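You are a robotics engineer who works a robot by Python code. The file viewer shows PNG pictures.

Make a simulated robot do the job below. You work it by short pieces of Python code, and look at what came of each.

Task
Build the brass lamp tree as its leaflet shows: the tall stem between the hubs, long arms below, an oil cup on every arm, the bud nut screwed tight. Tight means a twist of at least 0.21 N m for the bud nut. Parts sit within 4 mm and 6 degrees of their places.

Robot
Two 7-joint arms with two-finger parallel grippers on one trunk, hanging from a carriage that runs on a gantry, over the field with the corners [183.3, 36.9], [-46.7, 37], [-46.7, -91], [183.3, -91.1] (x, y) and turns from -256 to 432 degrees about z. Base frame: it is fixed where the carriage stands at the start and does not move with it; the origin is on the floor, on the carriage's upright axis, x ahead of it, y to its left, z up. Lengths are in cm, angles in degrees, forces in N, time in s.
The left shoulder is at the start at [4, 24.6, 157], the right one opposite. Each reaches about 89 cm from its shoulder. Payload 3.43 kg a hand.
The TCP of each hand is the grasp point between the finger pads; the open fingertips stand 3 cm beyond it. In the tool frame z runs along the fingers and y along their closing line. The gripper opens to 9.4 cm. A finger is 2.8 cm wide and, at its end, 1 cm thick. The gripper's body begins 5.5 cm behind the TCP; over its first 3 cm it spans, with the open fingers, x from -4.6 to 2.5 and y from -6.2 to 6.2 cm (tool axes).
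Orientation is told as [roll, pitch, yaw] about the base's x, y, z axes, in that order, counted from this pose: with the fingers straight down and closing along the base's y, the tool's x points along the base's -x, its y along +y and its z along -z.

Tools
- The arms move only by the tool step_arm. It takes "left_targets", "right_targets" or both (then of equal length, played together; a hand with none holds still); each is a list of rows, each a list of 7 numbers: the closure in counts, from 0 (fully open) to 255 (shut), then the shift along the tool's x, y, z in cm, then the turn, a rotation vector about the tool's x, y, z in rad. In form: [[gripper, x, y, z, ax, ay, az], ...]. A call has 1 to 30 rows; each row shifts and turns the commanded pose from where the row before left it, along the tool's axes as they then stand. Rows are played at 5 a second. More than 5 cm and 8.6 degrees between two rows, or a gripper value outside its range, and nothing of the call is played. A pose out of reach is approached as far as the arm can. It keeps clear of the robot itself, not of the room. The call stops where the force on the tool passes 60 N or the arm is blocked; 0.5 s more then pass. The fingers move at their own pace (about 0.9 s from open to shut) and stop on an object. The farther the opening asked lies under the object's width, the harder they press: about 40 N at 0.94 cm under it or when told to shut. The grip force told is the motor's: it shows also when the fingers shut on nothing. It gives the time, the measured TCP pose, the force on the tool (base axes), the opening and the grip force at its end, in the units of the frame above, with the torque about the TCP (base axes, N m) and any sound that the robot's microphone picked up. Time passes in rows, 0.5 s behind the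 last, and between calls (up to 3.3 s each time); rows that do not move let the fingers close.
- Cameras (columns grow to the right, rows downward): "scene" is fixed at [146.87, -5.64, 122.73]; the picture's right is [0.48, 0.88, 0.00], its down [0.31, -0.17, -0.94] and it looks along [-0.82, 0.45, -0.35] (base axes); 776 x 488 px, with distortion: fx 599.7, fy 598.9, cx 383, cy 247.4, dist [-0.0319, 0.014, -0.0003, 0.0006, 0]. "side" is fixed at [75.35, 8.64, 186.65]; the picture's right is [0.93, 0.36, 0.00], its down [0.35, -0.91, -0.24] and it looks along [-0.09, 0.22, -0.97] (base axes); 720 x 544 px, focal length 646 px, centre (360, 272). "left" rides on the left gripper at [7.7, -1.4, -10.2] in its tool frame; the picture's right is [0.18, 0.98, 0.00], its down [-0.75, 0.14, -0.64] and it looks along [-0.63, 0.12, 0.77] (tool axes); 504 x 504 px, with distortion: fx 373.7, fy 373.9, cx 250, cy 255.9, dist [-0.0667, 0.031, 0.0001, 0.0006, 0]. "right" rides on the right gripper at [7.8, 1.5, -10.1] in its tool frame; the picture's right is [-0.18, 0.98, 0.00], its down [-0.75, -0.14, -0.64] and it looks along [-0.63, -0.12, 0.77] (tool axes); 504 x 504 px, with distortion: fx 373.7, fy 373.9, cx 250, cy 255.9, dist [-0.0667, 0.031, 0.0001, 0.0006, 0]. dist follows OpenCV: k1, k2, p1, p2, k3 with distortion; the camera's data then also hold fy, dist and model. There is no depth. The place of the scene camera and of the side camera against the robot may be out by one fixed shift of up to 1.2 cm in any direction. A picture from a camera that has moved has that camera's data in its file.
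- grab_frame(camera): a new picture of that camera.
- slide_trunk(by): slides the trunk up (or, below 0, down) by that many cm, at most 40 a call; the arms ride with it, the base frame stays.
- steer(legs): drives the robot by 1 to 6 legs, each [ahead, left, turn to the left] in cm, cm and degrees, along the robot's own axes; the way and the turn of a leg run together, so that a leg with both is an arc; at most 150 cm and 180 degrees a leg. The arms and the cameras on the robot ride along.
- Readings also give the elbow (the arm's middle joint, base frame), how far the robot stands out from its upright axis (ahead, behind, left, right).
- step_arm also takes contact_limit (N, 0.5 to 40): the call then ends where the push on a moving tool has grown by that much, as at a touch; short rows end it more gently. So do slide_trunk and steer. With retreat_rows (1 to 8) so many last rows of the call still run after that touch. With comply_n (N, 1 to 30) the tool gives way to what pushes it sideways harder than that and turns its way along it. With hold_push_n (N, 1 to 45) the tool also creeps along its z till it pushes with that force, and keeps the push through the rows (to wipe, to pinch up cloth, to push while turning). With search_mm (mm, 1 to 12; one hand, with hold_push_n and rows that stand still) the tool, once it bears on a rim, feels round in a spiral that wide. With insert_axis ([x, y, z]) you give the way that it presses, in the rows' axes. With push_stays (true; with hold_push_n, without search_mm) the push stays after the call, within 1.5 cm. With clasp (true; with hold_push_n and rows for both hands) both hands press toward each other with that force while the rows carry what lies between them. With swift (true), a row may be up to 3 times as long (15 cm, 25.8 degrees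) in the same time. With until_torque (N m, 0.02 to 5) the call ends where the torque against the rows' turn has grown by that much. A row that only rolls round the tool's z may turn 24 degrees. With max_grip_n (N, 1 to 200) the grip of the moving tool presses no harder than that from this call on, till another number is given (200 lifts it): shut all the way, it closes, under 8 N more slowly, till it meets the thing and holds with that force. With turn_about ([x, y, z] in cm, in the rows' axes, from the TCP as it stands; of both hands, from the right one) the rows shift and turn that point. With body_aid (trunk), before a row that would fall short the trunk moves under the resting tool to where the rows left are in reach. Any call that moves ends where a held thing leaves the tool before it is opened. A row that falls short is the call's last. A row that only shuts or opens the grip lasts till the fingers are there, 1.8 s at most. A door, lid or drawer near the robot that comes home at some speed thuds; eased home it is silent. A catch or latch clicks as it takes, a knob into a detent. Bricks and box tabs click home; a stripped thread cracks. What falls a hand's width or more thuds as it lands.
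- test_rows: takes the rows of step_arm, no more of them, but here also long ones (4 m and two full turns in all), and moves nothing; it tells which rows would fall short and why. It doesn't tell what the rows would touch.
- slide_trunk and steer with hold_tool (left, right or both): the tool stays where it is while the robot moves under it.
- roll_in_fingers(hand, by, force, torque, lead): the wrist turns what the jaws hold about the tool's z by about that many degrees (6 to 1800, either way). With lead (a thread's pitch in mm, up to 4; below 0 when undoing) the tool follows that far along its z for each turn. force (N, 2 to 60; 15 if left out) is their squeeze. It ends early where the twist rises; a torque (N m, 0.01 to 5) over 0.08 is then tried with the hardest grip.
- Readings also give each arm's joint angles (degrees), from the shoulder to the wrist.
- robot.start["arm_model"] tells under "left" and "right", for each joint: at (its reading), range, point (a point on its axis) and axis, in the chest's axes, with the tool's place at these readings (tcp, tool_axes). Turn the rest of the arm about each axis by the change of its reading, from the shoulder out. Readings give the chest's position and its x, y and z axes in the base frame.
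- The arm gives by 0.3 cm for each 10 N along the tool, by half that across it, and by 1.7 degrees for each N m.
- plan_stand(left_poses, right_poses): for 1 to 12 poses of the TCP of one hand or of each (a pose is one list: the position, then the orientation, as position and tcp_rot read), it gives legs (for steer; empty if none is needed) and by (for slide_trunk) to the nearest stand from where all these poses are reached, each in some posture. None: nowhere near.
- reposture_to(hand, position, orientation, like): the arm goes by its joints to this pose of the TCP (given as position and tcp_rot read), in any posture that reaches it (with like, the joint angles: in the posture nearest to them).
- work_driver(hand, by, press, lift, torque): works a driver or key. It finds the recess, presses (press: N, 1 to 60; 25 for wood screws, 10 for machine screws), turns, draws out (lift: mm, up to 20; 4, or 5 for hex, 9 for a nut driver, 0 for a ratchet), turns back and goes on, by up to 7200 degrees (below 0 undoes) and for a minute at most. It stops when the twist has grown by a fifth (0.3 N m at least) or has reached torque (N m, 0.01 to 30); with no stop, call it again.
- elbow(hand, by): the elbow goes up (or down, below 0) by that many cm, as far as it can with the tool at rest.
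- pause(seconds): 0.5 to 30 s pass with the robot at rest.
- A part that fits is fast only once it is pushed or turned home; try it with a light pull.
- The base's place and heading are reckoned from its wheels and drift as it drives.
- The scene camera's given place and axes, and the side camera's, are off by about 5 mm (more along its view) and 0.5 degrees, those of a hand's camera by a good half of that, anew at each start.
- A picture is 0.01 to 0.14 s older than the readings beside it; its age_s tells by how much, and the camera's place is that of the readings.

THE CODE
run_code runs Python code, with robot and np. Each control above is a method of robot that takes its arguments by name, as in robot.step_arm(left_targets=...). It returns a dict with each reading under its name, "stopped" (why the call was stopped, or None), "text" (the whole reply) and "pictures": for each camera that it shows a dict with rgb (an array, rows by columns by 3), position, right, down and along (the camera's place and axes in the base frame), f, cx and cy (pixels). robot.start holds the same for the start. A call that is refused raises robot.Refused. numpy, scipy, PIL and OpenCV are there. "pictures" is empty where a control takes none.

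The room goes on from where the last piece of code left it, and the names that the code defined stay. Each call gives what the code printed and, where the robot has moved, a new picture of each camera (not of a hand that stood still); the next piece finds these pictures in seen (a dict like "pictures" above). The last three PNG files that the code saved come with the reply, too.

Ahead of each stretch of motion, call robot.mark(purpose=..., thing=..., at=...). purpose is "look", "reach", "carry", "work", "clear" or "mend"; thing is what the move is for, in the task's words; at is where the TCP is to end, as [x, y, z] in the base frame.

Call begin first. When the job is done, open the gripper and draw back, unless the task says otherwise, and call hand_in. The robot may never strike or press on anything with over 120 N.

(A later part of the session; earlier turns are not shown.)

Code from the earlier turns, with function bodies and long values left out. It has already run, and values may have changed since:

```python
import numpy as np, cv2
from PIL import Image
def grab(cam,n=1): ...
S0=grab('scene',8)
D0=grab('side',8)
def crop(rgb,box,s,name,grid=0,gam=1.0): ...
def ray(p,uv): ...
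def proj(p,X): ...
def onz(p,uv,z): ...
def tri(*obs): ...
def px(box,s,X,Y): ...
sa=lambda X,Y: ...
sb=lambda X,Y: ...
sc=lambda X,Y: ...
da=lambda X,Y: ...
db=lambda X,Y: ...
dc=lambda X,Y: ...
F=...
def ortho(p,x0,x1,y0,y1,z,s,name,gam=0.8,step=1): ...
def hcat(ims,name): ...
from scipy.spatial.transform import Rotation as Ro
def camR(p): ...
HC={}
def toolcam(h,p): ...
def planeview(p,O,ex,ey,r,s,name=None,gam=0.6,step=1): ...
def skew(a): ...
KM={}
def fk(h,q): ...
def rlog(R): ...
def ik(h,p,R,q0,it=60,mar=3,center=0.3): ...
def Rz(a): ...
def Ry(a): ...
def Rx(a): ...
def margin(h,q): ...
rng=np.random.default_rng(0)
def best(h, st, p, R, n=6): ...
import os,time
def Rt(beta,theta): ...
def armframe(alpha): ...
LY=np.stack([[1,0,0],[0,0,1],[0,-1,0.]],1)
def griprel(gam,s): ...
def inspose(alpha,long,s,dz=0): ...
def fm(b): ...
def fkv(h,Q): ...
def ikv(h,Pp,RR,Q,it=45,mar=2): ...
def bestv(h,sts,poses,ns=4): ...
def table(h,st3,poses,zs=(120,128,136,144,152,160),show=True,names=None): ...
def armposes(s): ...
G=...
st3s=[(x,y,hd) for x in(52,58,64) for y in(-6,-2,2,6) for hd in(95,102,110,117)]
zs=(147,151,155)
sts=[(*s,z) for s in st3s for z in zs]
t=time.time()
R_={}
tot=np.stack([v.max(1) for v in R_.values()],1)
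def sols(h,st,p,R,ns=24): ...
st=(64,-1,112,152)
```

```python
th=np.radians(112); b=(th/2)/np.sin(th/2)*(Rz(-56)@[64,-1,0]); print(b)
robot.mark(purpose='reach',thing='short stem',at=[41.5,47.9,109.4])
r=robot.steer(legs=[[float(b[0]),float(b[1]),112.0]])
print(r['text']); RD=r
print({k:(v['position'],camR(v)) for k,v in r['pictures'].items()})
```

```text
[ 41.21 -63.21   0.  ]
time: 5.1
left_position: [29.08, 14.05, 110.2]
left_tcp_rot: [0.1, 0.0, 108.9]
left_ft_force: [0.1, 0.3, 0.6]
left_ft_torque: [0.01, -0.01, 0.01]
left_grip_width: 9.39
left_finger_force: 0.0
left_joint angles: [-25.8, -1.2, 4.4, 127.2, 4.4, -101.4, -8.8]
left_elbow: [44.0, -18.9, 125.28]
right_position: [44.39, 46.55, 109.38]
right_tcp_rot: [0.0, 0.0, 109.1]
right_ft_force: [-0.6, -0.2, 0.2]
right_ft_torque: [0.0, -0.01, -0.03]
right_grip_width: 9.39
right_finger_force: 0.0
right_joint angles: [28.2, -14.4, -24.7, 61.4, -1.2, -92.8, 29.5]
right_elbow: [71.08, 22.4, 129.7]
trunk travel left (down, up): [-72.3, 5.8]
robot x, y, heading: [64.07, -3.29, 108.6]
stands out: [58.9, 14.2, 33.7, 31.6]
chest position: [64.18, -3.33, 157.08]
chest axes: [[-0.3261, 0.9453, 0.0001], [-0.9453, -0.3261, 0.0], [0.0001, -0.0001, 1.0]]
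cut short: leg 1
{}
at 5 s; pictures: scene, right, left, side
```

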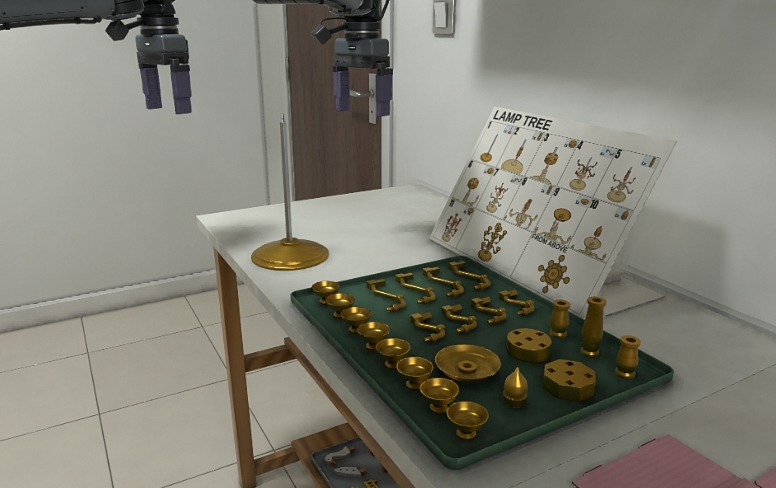

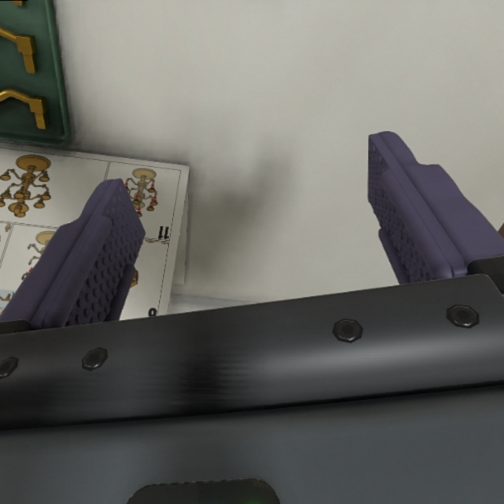

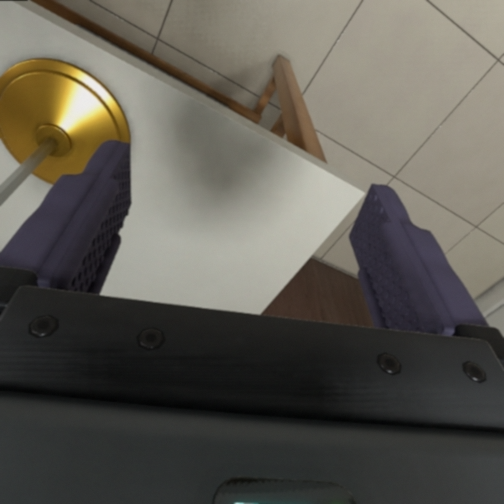

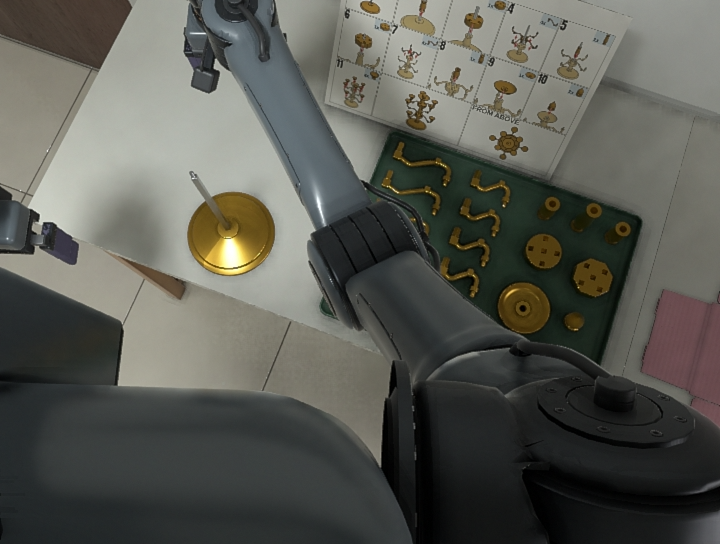

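```python
from scipy.spatial.transform import Slerp
LOG=[]
def tcp_from(h,p):
    R=camR(p)@HC[h][1].T; U,_,Vt=np.linalg.svd(R); R=U@Vt
    return np.array(p['position'])-R@HC[h][0],R
def meas(h):
    return tcp_from(h,robot.grab_frame(camera=h)['pictures'][h])
CMD={}; GR={'left':0,'right':0}
def resync(h): CMD[h]=meas(h)
def wid2c(w): return float(np.clip(255*(1-w/9.4),0,255))
def path(start,wps,v=3.5,w=7.0,sm=3):
    # wps: (p,R[,grip[,v]]); returns list of (p,R,grip)
    P_=[start[0]];R_=[start[1]];G_=[start[2]];T_=[0.]
    for wp in wps:
        p=np.array(wp[0],float);R=wp[1]; g=wp[2] if len(wp)>2 and wp[2] is not None else G_[-1]; vv=wp[3] if len(wp)>3 else v
        n=max(np.linalg.norm(p-P_[-1])/vv,np.degrees(np.linalg.norm(rlog(R@R_[-1].T)))/w,1e-3)
        P_.append(p);R_.append(R);G_.append(g);T_.append(T_[-1]+n)
    N=max(1,int(np.ceil(T_[-1]-1e-6))); ts=np.linspace(0,T_[-1],N+1)
    ts=np.r_[np.zeros(sm-1),ts[1:],np.full(sm-1,T_[-1])]
    PP=np.stack([np.interp(ts,T_,np.array(P_)[:,i]) for i in range(3)],1); GG=np.interp(ts,T_,G_)
    RR=Slerp(T_,Ro.from_matrix(np.array(R_)))(np.clip(ts,0,T_[-1]))
    return [(PP[i:i+sm].mean(0),RR[i:i+sm].mean().as_matrix(),GG[i:i+sm].mean()) for i in range(len(ts)-sm+1)]
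def torows(start,seq):
    p,R=start[:2]; rows=[]
    for q,Q,g in seq:
        rows.append([float(round(g,1))]+[float(x) for x in R.T@(q-p)]+[float(x) for x in Ro.from_matrix(R.T@Q).as_rotvec()]); p,R=q,Q
    return rows
def chest():
    return np.array(RD['chest position']),np.array(RD['chest axes']).T
def predict(h,seq,q=None):
    o,Rb=chest(); q=np.array(RD[h+'_joint angles']) if q is None else q; out=[]
    for p,R,g in seq:
        Q,e,pts=ikv(h,(Rb.T@(p-o))[None],(Rb.T@R)[None],q[None],it=6); q=Q[0]; out.append((q,e[0],pts[0]@Rb.T+o))
    return out
def plan(h,wps,**k): return path((*CMD[h],GR[h]),wps,**k)
def brief(r,hs):
    print('t',r['time'],'stopped',r['stopped'],'chest z',r['chest position'][2])
    known=('time','left_','right_','trunk','robot x','stands','chest')
    for l in r['text'].split('\n'):
        if not l.startswith(known): print('  !',l)
    for h in hs:
        p,R=meas(h); print(' ',h,p,'err',p-CMD[h][0],np.degrees(rlog(R@CMD[h][1].T)),'F',r[h+'_ft_force'],'T',r[h+'_ft_torque'],'w',r[h+'_grip_width'],r[h+'_finger_force'],'\n    q',r[h+'_joint angles'],'elb',r[h+'_elbow'])
def run(seqs,test=True,quiet=False,**k):
    global RD
    n=max(len(s) for s in seqs.values())
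    seqs={h:list(s)+[s[-1]]*(n-len(s)) for h,s in seqs.items()}
    nch=int(np.ceil(n/30)); cuts=np.linspace(0,n,nch+1).round().astype(int)
    for a,b in zip(cuts[:-1],cuts[1:]):
        args={h+'_targets':torows(CMD[h],s[a:b]) for h,s in seqs.items()}
        if test:
            t=robot.test_rows(**args)['text']
            if not t.startswith('every row is in reach'): print('TEST:',t); return None
        r=robot.step_arm(**args,**k); RD=r
        for h,s in seqs.items(): CMD[h]=s[b-1][:2]; GR[h]=s[b-1][2]
        if r['stopped']: break
    if not quiet or r['stopped']: brief(r,seqs)
    if r['stopped'] or any(x in k for x in('hold_push_n','comply_n')):
        for h in seqs: resync(h)
    return r
def go(h,wps,v=3.5,w=7.0,sm=3,**k): return run({h:plan(h,wps,v=v,w=w,sm=sm)},**k)
PIC={}
def snap(h,name,n=3):
    PIC[name]=grab(h,n); PIC[name]['hand']=h; return PIC[name]
snap('right','r0'); snap('left','l0'); snap('scene','s1'); snap('side','d1')
robot.mark(purpose='reach',thing='short stem',at=[91.8,52,85])
RD=robot.slide_trunk(by=-5); print(RD['text'])
for h in HC: resync(h); print(CMD[h])
sq=plan('right',[([57,44,104],Rt(325,10)),([70,42,103],Rt(0,20)),([86,42,100],Rt(50,40)),([91.8,46,93],Rt(90,50))])
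for q,e,pts in predict('right',sq)[::4]: print(q.round(0),round(e,2),pts[3])
print(len(sq),robot.test_rows(right_targets=torows(CMD['right'],sq[:30]))['text'])
```

```text
time: 6.3
left_position: [29.13, 14.09, 105.33]
left_tcp_rot: [0.1, 0.0, 108.9]
left_ft_force: [0.2, 0.7, 0.0]
left_ft_torque: [-0.03, 0.0, -0.01]
left_grip_width: 9.39
left_finger_force: 0.0
left_joint angles: [-25.8, -1.2, 4.5, 127.2, 4.4, -101.4, -8.8]
left_elbow: [44.16, -18.77, 120.1]
right_position: [44.44, 46.66, 104.33]
right_tcp_rot: [0.0, 0.0, 109.1]
right_ft_force: [0.1, -0.4, 0.6]
right_ft_torque: [-0.01, 0.05, -0.02]
right_grip_width: 9.39
right_finger_force: 0.1
right_joint angles: [28.2, -14.3, -24.7, 61.4, -1.1, -92.8, 29.4]
right_elbow: [71.4, 22.29, 124.76]
trunk travel left (down, up): [-67.3, 10.8]
robot x, y, heading: [64.09, -3.27, 108.6]
stands out: [58.9, 14.2, 33.7, 31.6]
chest position: [64.26, -3.26, 152.14]
chest axes: [[-0.3264, 0.9452, 0.0], [-0.9452, -0.3264, 0.0], [0.0, 0.0, 1.0]]
(array([ 29.29,  14.12, 105.32]), array([[ 0.33, -0.95, -0.  ],
       [-0.95, -0.33,  0.  ],
       [-0.  ,  0.  , -1.  ]]))
(array([ 44.53,  46.52, 104.53]), array([[ 0.33, -0.95,  0.  ],
       [-0.95, -0.33, -0.  ],
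       [ 0.  , -0.  , -1.  ]]))
[ 27. -14. -24.  63.  -2. -94.  28.] 0.0 [ 71.77  21.99 124.43]
[  19.   -9.  -18.   76.  -16. -105.    9.] 0.0 [ 75.76  19.49 121.67]
[  11.   -4.  -13.   87.  -29. -112.  -10.] 0.0 [ 80.36  16.69 119.63]
[   3.    7.  -14.   97.  -38. -112.  -28.] 0.0 [ 87.74  14.39 118.65]
[  -1.   26.  -23.  103.  -51. -101.  -27.] 0.0 [ 98.4   15.52 121.14]
[ 38.  56. -89. 106. -43. -79.  -9.] 0.0 [106.74  29.66 135.07]
[  59.   51. -145.   96.   38.  -60.  -64.] 0.0 [104.34  33.77 138.23]
27 every row is in reach
at 6 s; pictures: scene, right, left, side
```

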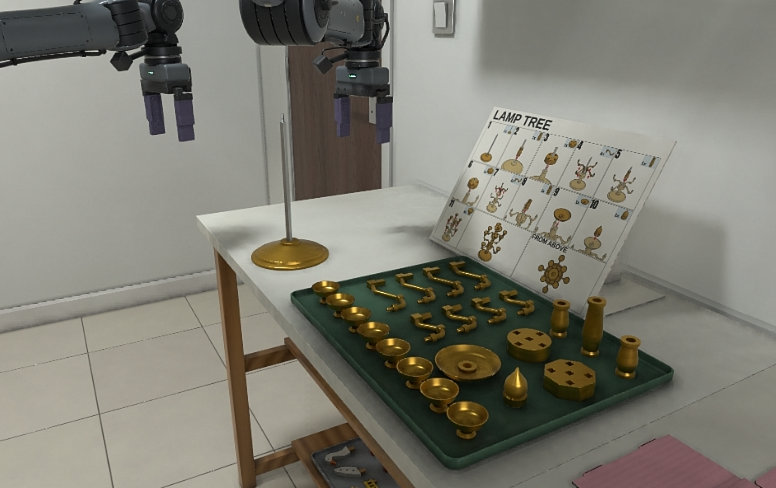

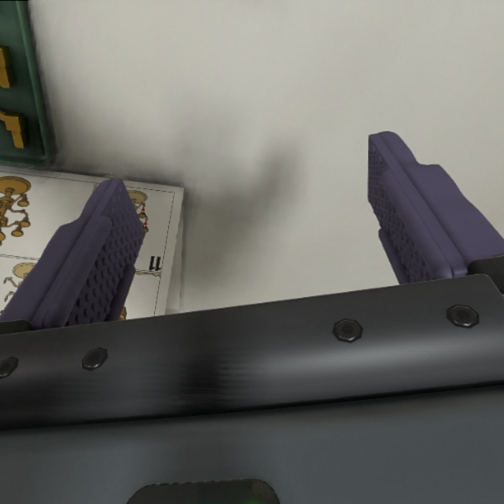

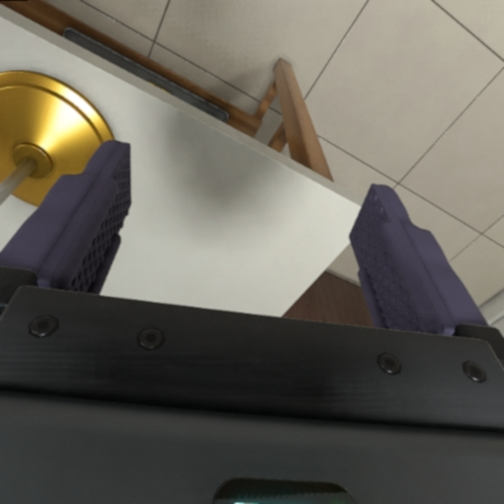

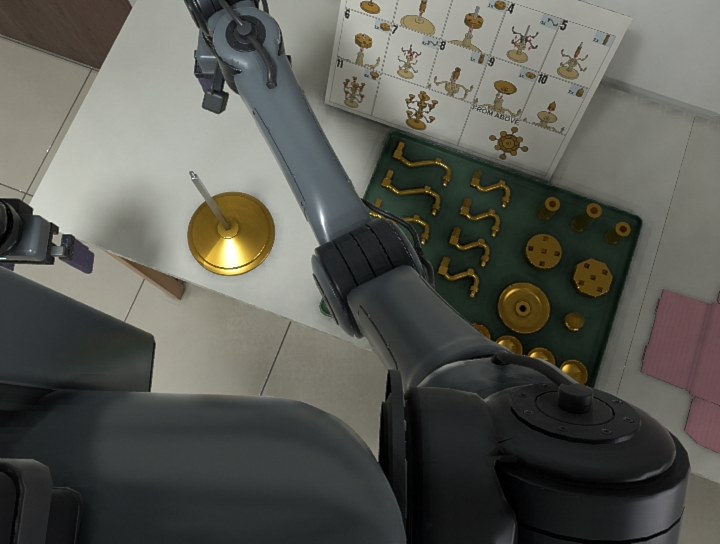

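```python
np.set_printoptions(precision=3,suppress=True,linewidth=160)
for h,n in(('right','r0'),('left','l0')):
    print(h,tcp_from(h,PIC[n])[0],PIC[n]['position'],PIC[n]['along'])
    for i in range(2):
        p=robot.grab_frame(camera=h)['pictures'][h]; print('  ',tcp_from(h,p)[0],p['position'],p['along'],p['age_s'])
    p=seen[h]; print('   seen',tcp_from(h,p)[0])
    o,Rb=chest(); print('   fk',Rb@fk(h,np.array(RD[h+'_joint angles']))[0]+o, RD[h+'_position'])
```

```text
right [ 44.598  46.742 109.402] [ 45.68  38.9  119.46] [-0.094  0.634 -0.767]
   [ 44.532  46.516 104.533] [ 45.6   38.67 114.59] [-0.093  0.635 -0.767] 0.022
   [ 44.532  46.516 104.533] [ 45.6   38.67 114.59] [-0.093  0.635 -0.767] 0.022
   seen [ 44.532  46.516 104.533]
   fk [ 44.558  46.719 104.445] [44.44, 46.66, 104.33]
left [ 29.141  14.027 110.271] [ 33.01   7.24 120.42] [-0.317  0.559 -0.766]
   [ 29.29   14.116 105.318] [ 33.18   7.33 115.46] [-0.319  0.559 -0.765] 0.04
   [ 29.29   14.116 105.318] [ 33.18   7.33 115.46] [-0.319  0.559 -0.765] 0.04
   seen [ 29.29   14.116 105.318]
   fk [ 29.1    14.124 105.352] [29.13, 14.09, 105.33]
at 6 s; pictures: none, as the robot has not moved
```

```python
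np.set_printoptions(precision=2,suppress=True,linewidth=160)
def Rtt(ca,beta,theta):
    ax=np.array([np.sin(np.radians(beta)),-np.cos(np.radians(beta)),0])
    return Ro.from_rotvec(ax*np.radians(theta)).as_matrix()@Rt(ca,0)
assert np.allclose(Rtt(90,90,50),Rt(90,50))
CMD['right']=(np.array([44.49,46.62,104.42]),Rt(289.05,0)); CMD['left']=(np.array([29.15,14.08,105.3]),Rt(288.98,0))
def snap(h,name,n=3):
    p=grab(h,n); p['hand']=h; PIC[name]=p
    if h in HC:
        p['cmd']=(CMD[h][0].copy(),CMD[h][1].copy()); p['q']=np.array(RD[h+'_joint angles']); p['rd']=np.array(RD[h+'_position']); p['rot']=np.array(RD[h+'_tcp_rot']); p['chest']=chest(); p['w']=RD[h+'_grip_width']
    return p
snap('right','r1'); snap('left','l1')
go('right',[([58,43,103],Rtt(320,100,4)),([72,39,100],Rtt(355,100,10))]); snap('right','r2')
go('right',[([89,39,97],Rtt(45,95,25))]); snap('right','r3')
go('right',[([91.8,44,93],Rtt(80,90,42),wid2c(7))]); snap('right','r4')
hcat([Image.fromarray(PIC[n]['rgb']) for n in('r2','r3','r4')],'a.png')
```

```text
t 9.2 stopped None chest z 152.13
  ! right joints allow a turn about the tool's z of: [300.0, -190.0]
  right [ 72.06  39.18 100.06] err [0.06 0.18 0.06] [0.1  0.16 0.21] F [0.2, 0.3, 0.9] T [0.03, 0.01, 0.0] w 9.39 0.0 
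    q [-11.8, 5.6, -2.4, 108.4, -39.4, -85.4, -22.7] elb [90.33, 5.72, 118.62]
t 11.6 stopped None chest z 152.13
  ! right joints allow a turn about the tool's z of: [170.0, -140.0]
  right [89.   39.1  97.15] err [0.   0.1  0.15] [-0.03 -0.1  -0.09] F [0.0, 0.9, 0.2] T [-0.03, 0.04, 0.02] w 9.39 0.0 
    q [-25.9, 54.0, -19.0, 112.0, -15.8, -48.7, -51.1] elb [113.7, 11.25, 132.03]
t 13.9 stopped None chest z 152.13
  ! right joints allow a turn about the tool's z of: [250.0, -90.0]
  right [91.8  43.98 93.07] err [-0.   -0.02  0.07] [ 0.1   0.06 -0.06] F [-0.5, -0.6, -0.8] T [0.04, 0.01, -0.01] w 7.39 0.1 
    q [-14.5, 55.0, -43.1, 97.1, 22.1, -36.7, -101.5] elb [112.32, 14.29, 131.14]
at 14 s; pictures: scene, right, side, a.png
```

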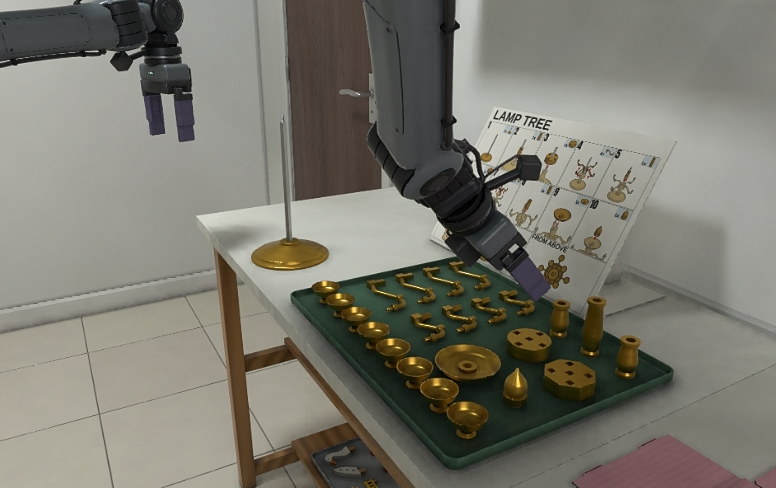

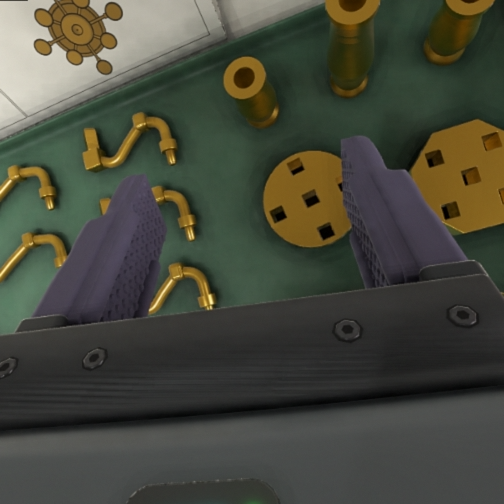

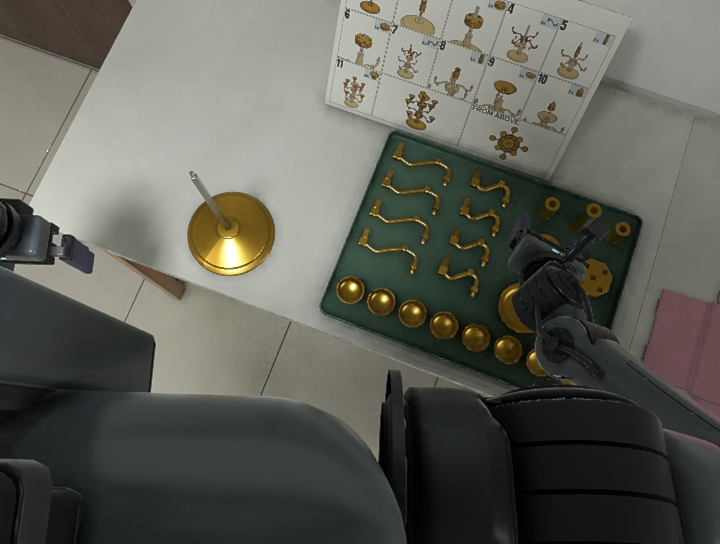

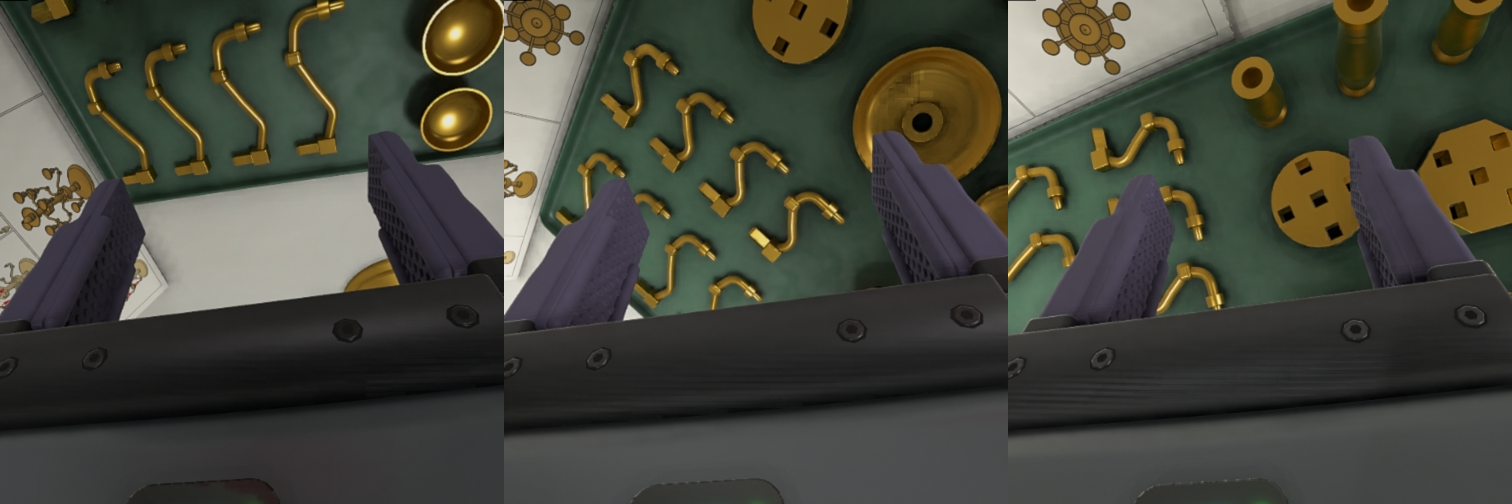

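```python
snap('scene','s4',2); snap('side','d4',2)
crop(PIC['r4'],(0,0,504,320),3,'a.png',20,0.8)
crop(PIC['r3'],(0,0,504,320),3,'b.png',20,0.8)
crop(PIC['r2'],(40,0,504,220),3.2,'c.png',20,0.8)
```

```text
at 14 s; pictures: a.png, b.png, c.png
```

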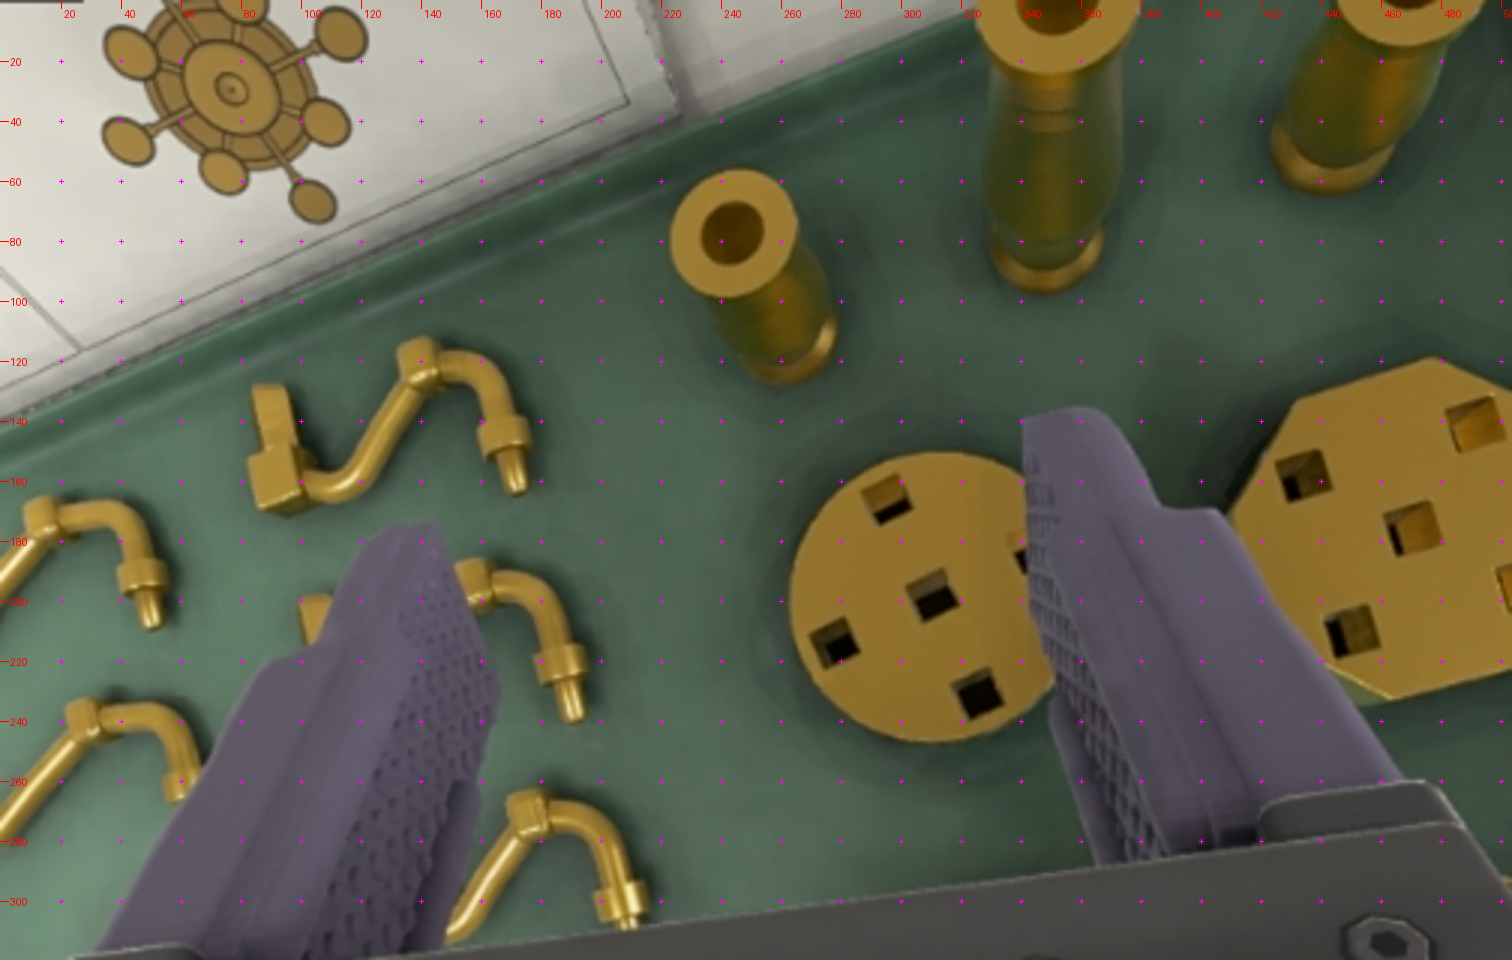

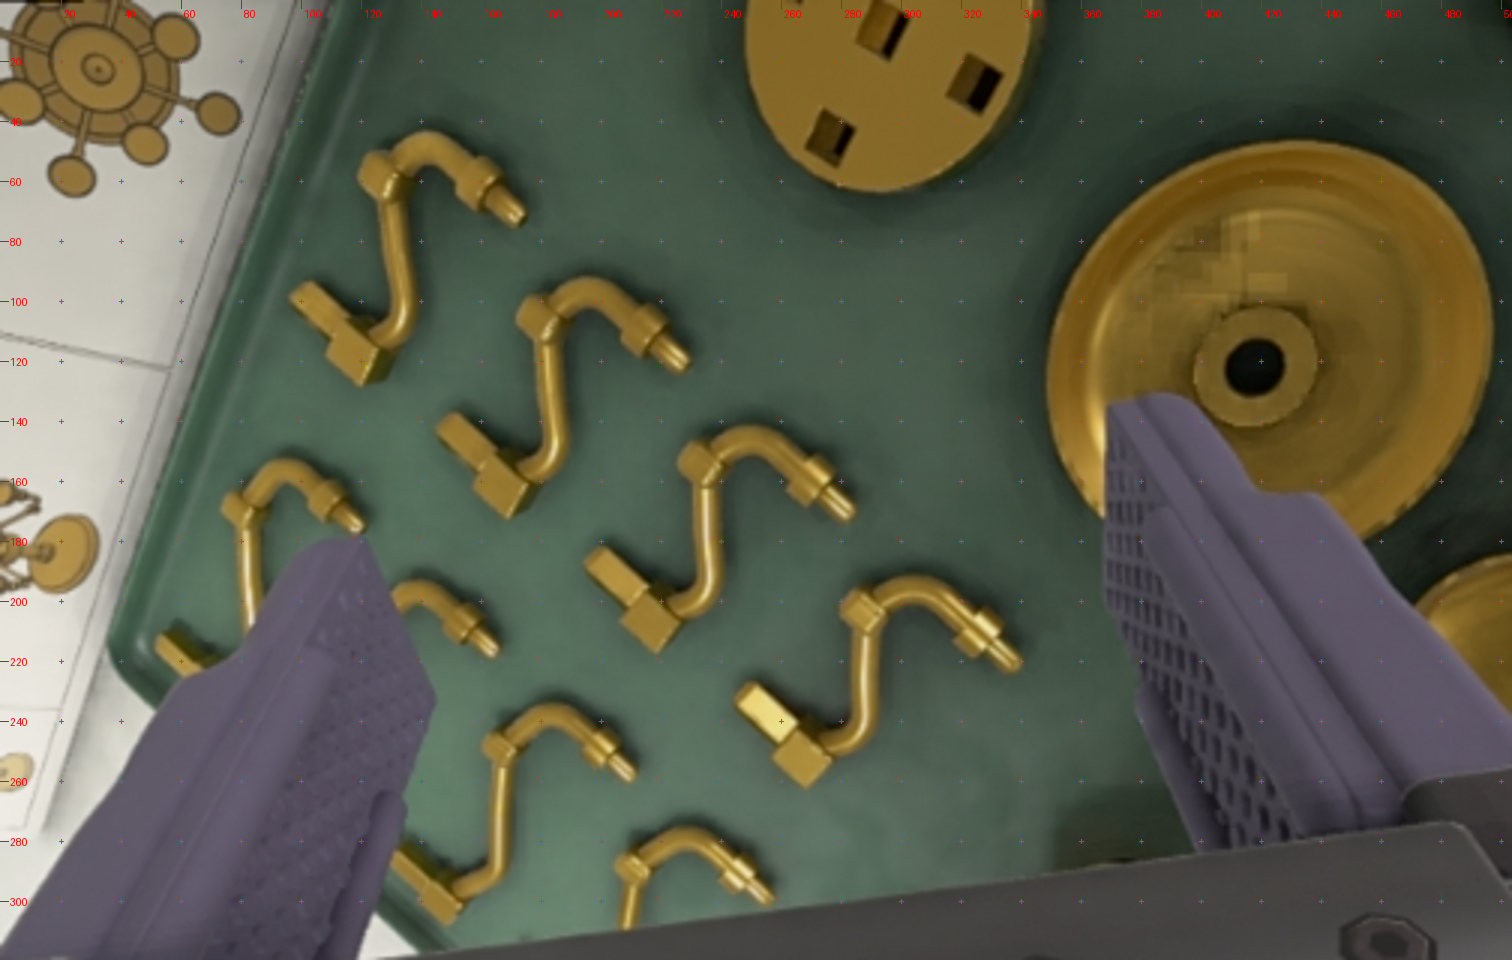

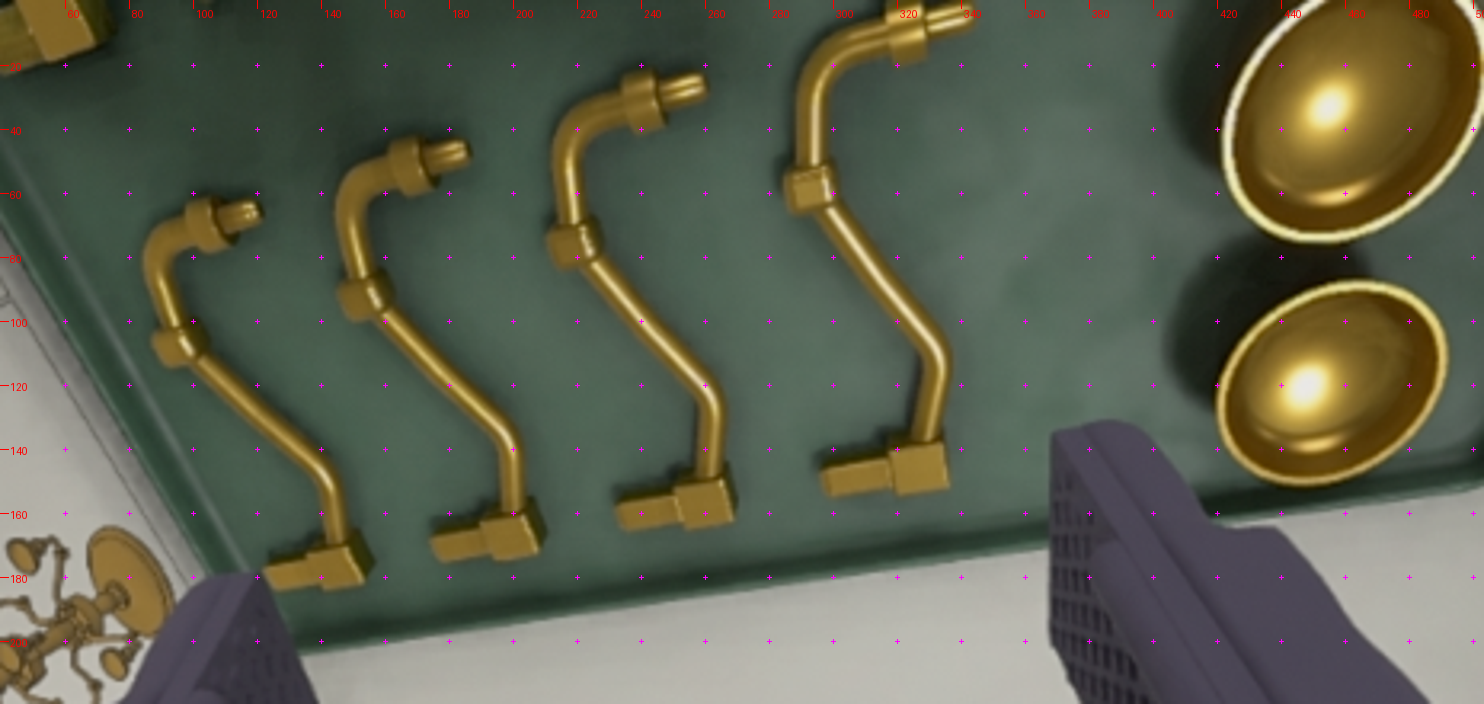

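```python
from scipy.optimize import least_squares
p3=lambda X,Y:px((0,0),3,X,Y); p2=lambda X,Y:px((40,0),3.2,X,Y)
OBS={'r4':{k:p3(*v) for k,v in {'stem1':(733,233),'hR+y':(886,499),'hubR':(932,595),'hR-x':(834,642),'hR-y':(978,694),'hO1':(1303,475),'hubO':(1412,528),'hO2':(1476,424),'hO4':(1352,631),'S4pin':(517,490),'L4pin':(153,626),'S3pin':(575,719),'S4blk':(273,479),'dot':(231,90),'junc':(83,349)}.items()},
'r3':{k:p3(*v) for k,v in {'hubR':(882,31),'hR-x':(831,138),'hR-y':(975,84),'dishboss':(1255,367),'S4pin':(521,218),'S3pin':(685,365),'S2pin':(850,516),'S1pin':(1015,665),'L4pin':(360,527),'L3pin':(495,653),'L2pin':(631,776),'L1pin':(770,899),'dot':(99,70),'junc':(171,369),'S4blk':(351,357),'S1blk':(801,759)}.items()},
'r2':{k:p2(*v) for k,v in {'L4pin':(258,211),'L3pin':(465,151),'L2pin':(703,84),'L1pin':(971,15),'L4blk':(336,571),'L1blk':(918,467),'cup1':(1334,381)}.items()},
'S0':{k:v[0] for k,v in F.items()},'D0':{k:v[1] for k,v in F.items()}}
OBS['D0'].update({'cup1':px((325,265),5,128,126),'dot':db(1268,67),'junc':db(860,84),'S3pin':db(1148,807),'S2pin':db(1064,1046),'L3pin':db(670,636),'L2pin':db(581,871)})
OBS['S0'].update({'cup1':sb(156,249),'junc':sb(1263,191),'S3pin':sb(1130,459),'S2pin':sb(945,512),'L3pin':sb(883,296),'L2pin':sb(707,339)})
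PIC['S0']=S0; PIC['D0']=D0
FING=[((1,1),9.39,p3(1107,403)),((-1,1),9.39,p3(1105,607)),((1,-1),9.39,p3(361,535)),((-1,-1),9.39,p3(436,699)),((1,1),7.39,p3(1023,418)),((1,-1),7.39,p3(435,522)),((-1,-1),7.39,p3(499,692))]
def rexp(w): return cv2.Rodrigues(np.array(w,float))[0]
def withpose(p,t,R):
    q=dict(p); q['position']=t; q['right'],q['down'],q['along']=R.T; return q
def fused(p):
    h=p['hand']; t1,R1=tcp_from(h,p); t0,R0_=p['cmd']
    t=0.5*t0+0.25*t1+0.25*p['rd']; return t,rexp(0.4*rlog(R1@R0_.T))@R0_
names=sorted({k for o in OBS.values() for k in o}); hv=['r2','r3','r4']
X0=[tri(*[(PIC[v],OBS[v][k]) for v in OBS if k in OBS[v]])[0] for k in names]
def unpack(x):
    he=(HC['right'][0]+x[0:3],rexp(x[3:6]/50)@HC['right'][1]); cams={}
    for i,v in enumerate(hv):
        t,R=fused(PIC[v]); d=x[20+6*i:26+6*i]; t=t+d[:3]; R=rexp(d[3:]/50)@R
        cams[v]=withpose(PIC[v],t+R@he[0],R@he[1])
    for i,v in enumerate(['S0','D0']):
        d=x[6+6*i:12+6*i]; cams[v]=withpose(PIC[v],PIC[v]['position']+d[:3],rexp(d[3:]/50)@camR(PIC[v]))
    return he,cams,dict(zip(names,x[20+6*len(hv):].reshape(-1,3)))
def resid(x):
    he,cams,X=unpack(x); r=[]
    for v,o in OBS.items():
        r.append(((proj(cams[v],[X[k] for k in o])-np.array(list(o.values())))/0.35).ravel())
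    c=withpose(PIC['r4'],*he)
    for (sx,sy),w,uv in FING: r.append((proj(c,[sx*x[18],sy*w/2,x[19]])-uv)/1.0)
    r+=[x[:3]/0.4,x[3:6]/50/np.radians(0.35),x[6:18]/3,[(x[18]-1.38)/0.05,(x[19]-3.0)/0.1]]
    for i in range(len(hv)): d=x[20+6*i:26+6*i]; r+=[d[:3]/0.04,d[3:]/50/np.radians(0.08)]
    return np.concatenate(r)
x0=np.r_[np.zeros(18),1.38,3.0,np.zeros(6*len(hv)),np.ravel(X0)]
s=least_squares(resid,x0,loss='soft_l1'); he,cams,X=unpack(s.x)
sd=np.sqrt(np.diag(np.linalg.inv(s.jac.T@s.jac)))
print('cost',s.cost,len(s.fun),'he',s.x[:3],np.degrees(s.x[3:6]/50),'sd',sd[:3],np.degrees(sd[3:6]/50),'fing',s.x[18:20]); print(s.x[6:18],s.x[20:38].reshape(3,6))
for k in names: print(k,X[k],{v:np.round(proj(cams[v],X[k])-OBS[v][k],1).tolist() for v in OBS if k in OBS[v]})
c=withpose(PIC['r4'],*he); print([np.round(proj(c,[sx*s.x[18],sy*w/2,s.x[19]])-uv,1).tolist() for (sx,sy),w,uv in FING])
```

```text
cost 29.09369895108093 254 he [-0.67 -0.07  0.1 ] [ 0.02  0.28 -0.24] sd [0.06 0.06 0.13] [0.17 0.23 0.21] fing [1.37 2.93]
[-0.28 -0.26 -0.23  0.02 -0.44 -0.3   0.52  0.05 -0.7  -0.21  0.09  0.07] [[-0.01  0.    0.01  0.01  0.    0.01]
 [-0.    0.03 -0.01 -0.01 -0.02 -0.01]
 [ 0.01 -0.04 -0.    0.01  0.01  0.01]]
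L1blk [65.03 37.53 81.19] {'r2': [0.5, 0.2], 'S0': [0.5, 0.3], 'D0': [0.4, -0.6]}
L1pin [74.42 35.21 80.69] {'r3': [-0.3, 0.2], 'r2': [-0.1, -0.2], 'S0': [-0.1, 0.2], 'D0': [-0.2, -0.0]}
L2pin [74.48 40.78 80.76] {'r3': [0.6, 0.1], 'r2': [-0.0, 0.1], 'S0': [0.2, -0.1], 'D0': [-0.0, -0.2]}
L3pin [74.49 46.37 80.8 ] {'r3': [0.1, -0.2], 'r2': [0.1, -0.0], 'S0': [0.1, -0.4], 'D0': [-0.1, -0.3]}
L4blk [65.04 54.3  81.31] {'r2': [0.1, -0.1], 'S0': [0.2, -0.1], 'D0': [-0.0, -0.1]}
L4pin [74.5  51.99 80.75] {'r4': [0.1, -0.2], 'r3': [0.3, 0.5], 'r2': [-0.3, 0.1], 'S0': [-0.0, 0.0], 'D0': [-0.1, 0.0]}
S1blk [79.26 37.47 81.3 ] {'r3': [-0.2, 0.1], 'S0': [0.1, 0.1], 'D0': [0.0, 0.5]}
S1pin [85.2  35.16 80.73] {'r3': [0.1, 0.0], 'S0': [0.2, -0.1], 'D0': [-0.3, 0.0]}
S2pin [85.2  40.73 80.76] {'r3': [0.1, -0.1], 'S0': [0.0, -0.2], 'D0': [-0.4, 0.1]}
S3pin [85.23 46.33 80.76] {'r4': [0.2, -0.1], 'r3': [-0.1, 0.1], 'S0': [0.2, -0.1], 'D0': [-0.2, 0.1]}
S4blk [79.25 54.21 81.33] {'r4': [-0.6, -0.1], 'r3': [0.5, -0.6], 'S0': [-0.2, -0.1], 'D0': [-0.2, 0.3]}
S4pin [85.25 51.94 80.78] {'r4': [0.4, -0.0], 'r3': [-0.3, 0.1], 'S0': [-0.2, 0.0], 'D0': [-0.0, -0.0]}
cup1 [66.27 28.5  82.75] {'r2': [-0.2, 0.1], 'S0': [-0.6, -0.1], 'D0': [0.4, 0.3]}
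dishboss [93.71 36.18 80.91] {'r3': [-0.1, -0.0], 'S0': [-0.0, -0.0], 'D0': [0.1, 0.2]}
dishrim [93.76 36.15 81.48] {'S0': [-0.2, 0.0], 'D0': [0.2, -0.2]}
dot [82.21 61.7  84.14] {'r4': [-0.0, -0.0], 'r3': [0.1, -0.0], 'D0': [0.0, -0.0]}
hO1 [101.16  46.5   82.12] {'r4': [0.0, 0.1], 'S0': [0.1, -0.0], 'D0': [-0.2, -0.1]}
hO2 [104.29  46.47  82.13] {'r4': [-0.1, -0.1], 'S0': [-0.1, -0.0], 'D0': [0.2, 0.2]}
hO3 [104.28  43.37  82.14] {'S0': [-0.1, 0.0], 'D0': [0.1, -0.1]}
hO4 [101.17  43.38  82.1 ] {'r4': [-0.0, 0.1], 'S0': [0.1, 0.0], 'D0': [0.1, -0.1]}
hR+x [95.97 46.73 82.1 ] {'S0': [0.0, -0.0], 'D0': [-0.0, 0.0]}
hR+y [93.46 48.58 82.09] {'r4': [0.0, -0.0], 'S0': [-0.2, 0.0], 'D0': [0.1, -0.1]}
hR-x [91.64 46.05 82.04] {'r4': [0.1, 0.1], 'r3': [-0.2, 0.0], 'S0': [0.1, 0.1], 'D0': [-0.0, -0.1]}
hR-y [94.17 44.21 82.07] {'r4': [0.2, -0.2], 'r3': [-0.1, 0.2], 'S0': [-0.1, -0.0], 'D0': [0.1, 0.0]}
hubO [102.71  44.94  82.12] {'r4': [0.0, 0.0], 'S0': [-0.0, 0.0], 'D0': [0.1, -0.2]}
hubR [93.8  46.39 82.07] {'r4': [-0.2, 0.2], 'r3': [-0.0, -0.4], 'S0': [-0.2, 0.0], 'D0': [-0.0, 0.0]}
junc [74.19 59.85 80.83] {'r4': [-0.1, 0.2], 'r3': [-0.1, -0.3], 'S0': [-0.2, 0.4], 'D0': [0.1, 0.0]}
rodbase [43.1  31.25 82.58] {'S0': [-0.1, 0.0], 'D0': [0.1, -0.1]}
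rodtop [ 43.2   31.13 106.73] {'S0': [0.0, -0.0], 'D0': [-0.0, 0.0]}
stem1 [92.25 53.47 85.13] {'r4': [-0.1, 0.1], 'S0': [0.3, -0.0], 'D0': [0.1, 0.1]}
stem2 [104.22  53.45  85.13] {'S0': [-0.0, 0.0], 'D0': [0.0, -0.0]}
stemT [98.23 53.47 88.11] {'S0': [0.1, -0.0], 'D0': [-0.1, 0.1]}
[[0.1, 0.7], [-0.2, -2.2], [-0.1, -0.6], [-0.2, 1.1], [-0.0, 0.2], [-0.3, -0.7], [1.0, 0.0]]
at 14 s; pictures: none, as the robot has not moved
```

```python
HE={'right':he,'left':HC['left']}; FIX={'scene':(cams['S0']['position'],camR(cams['S0'])),'side':(cams['D0']['position'],camR(cams['D0']))}; XP=X
def cam(p):
    if isinstance(p,str): p=PIC[p]
    h=p.get('hand')
    if h in FIX: return withpose(p,*FIX[h])
    t,R=fused(p); return withpose(p,t+R@HE[h][0],R@HE[h][1])
def tcam(p):
    if isinstance(p,str): p=PIC[p]
    return withpose(p,*HE[p['hand']])
S0['hand']='scene'; D0['hand']='side'
def sideview(c,P,r,s,name=None,**k):
    d=np.array(P)-c['position']; d[2]=0; d/=np.linalg.norm(d)
    return planeview(c,P,[d[1],-d[0],0],[0,0,1],r,s,name,**k)
c=cam(S0)
hcat([sideview(c,[*XP[k][:2],80.1],(-2,2,-1,9),80,gam=0.8) for k in('stem1','stemT','stem2')]+[sideview(c,[102.7,35.6,80.1],(-3,3,-1,9),80,gam=0.8)],'a.png')
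ortho(cams['r2'],63,77,34,47,80.75,90,'b.png')
ortho(cams['r3'],77,88,34,47,80.75,90,'c.png')
```

```text
at 14 s; pictures: a.png, b.png, c.png
```

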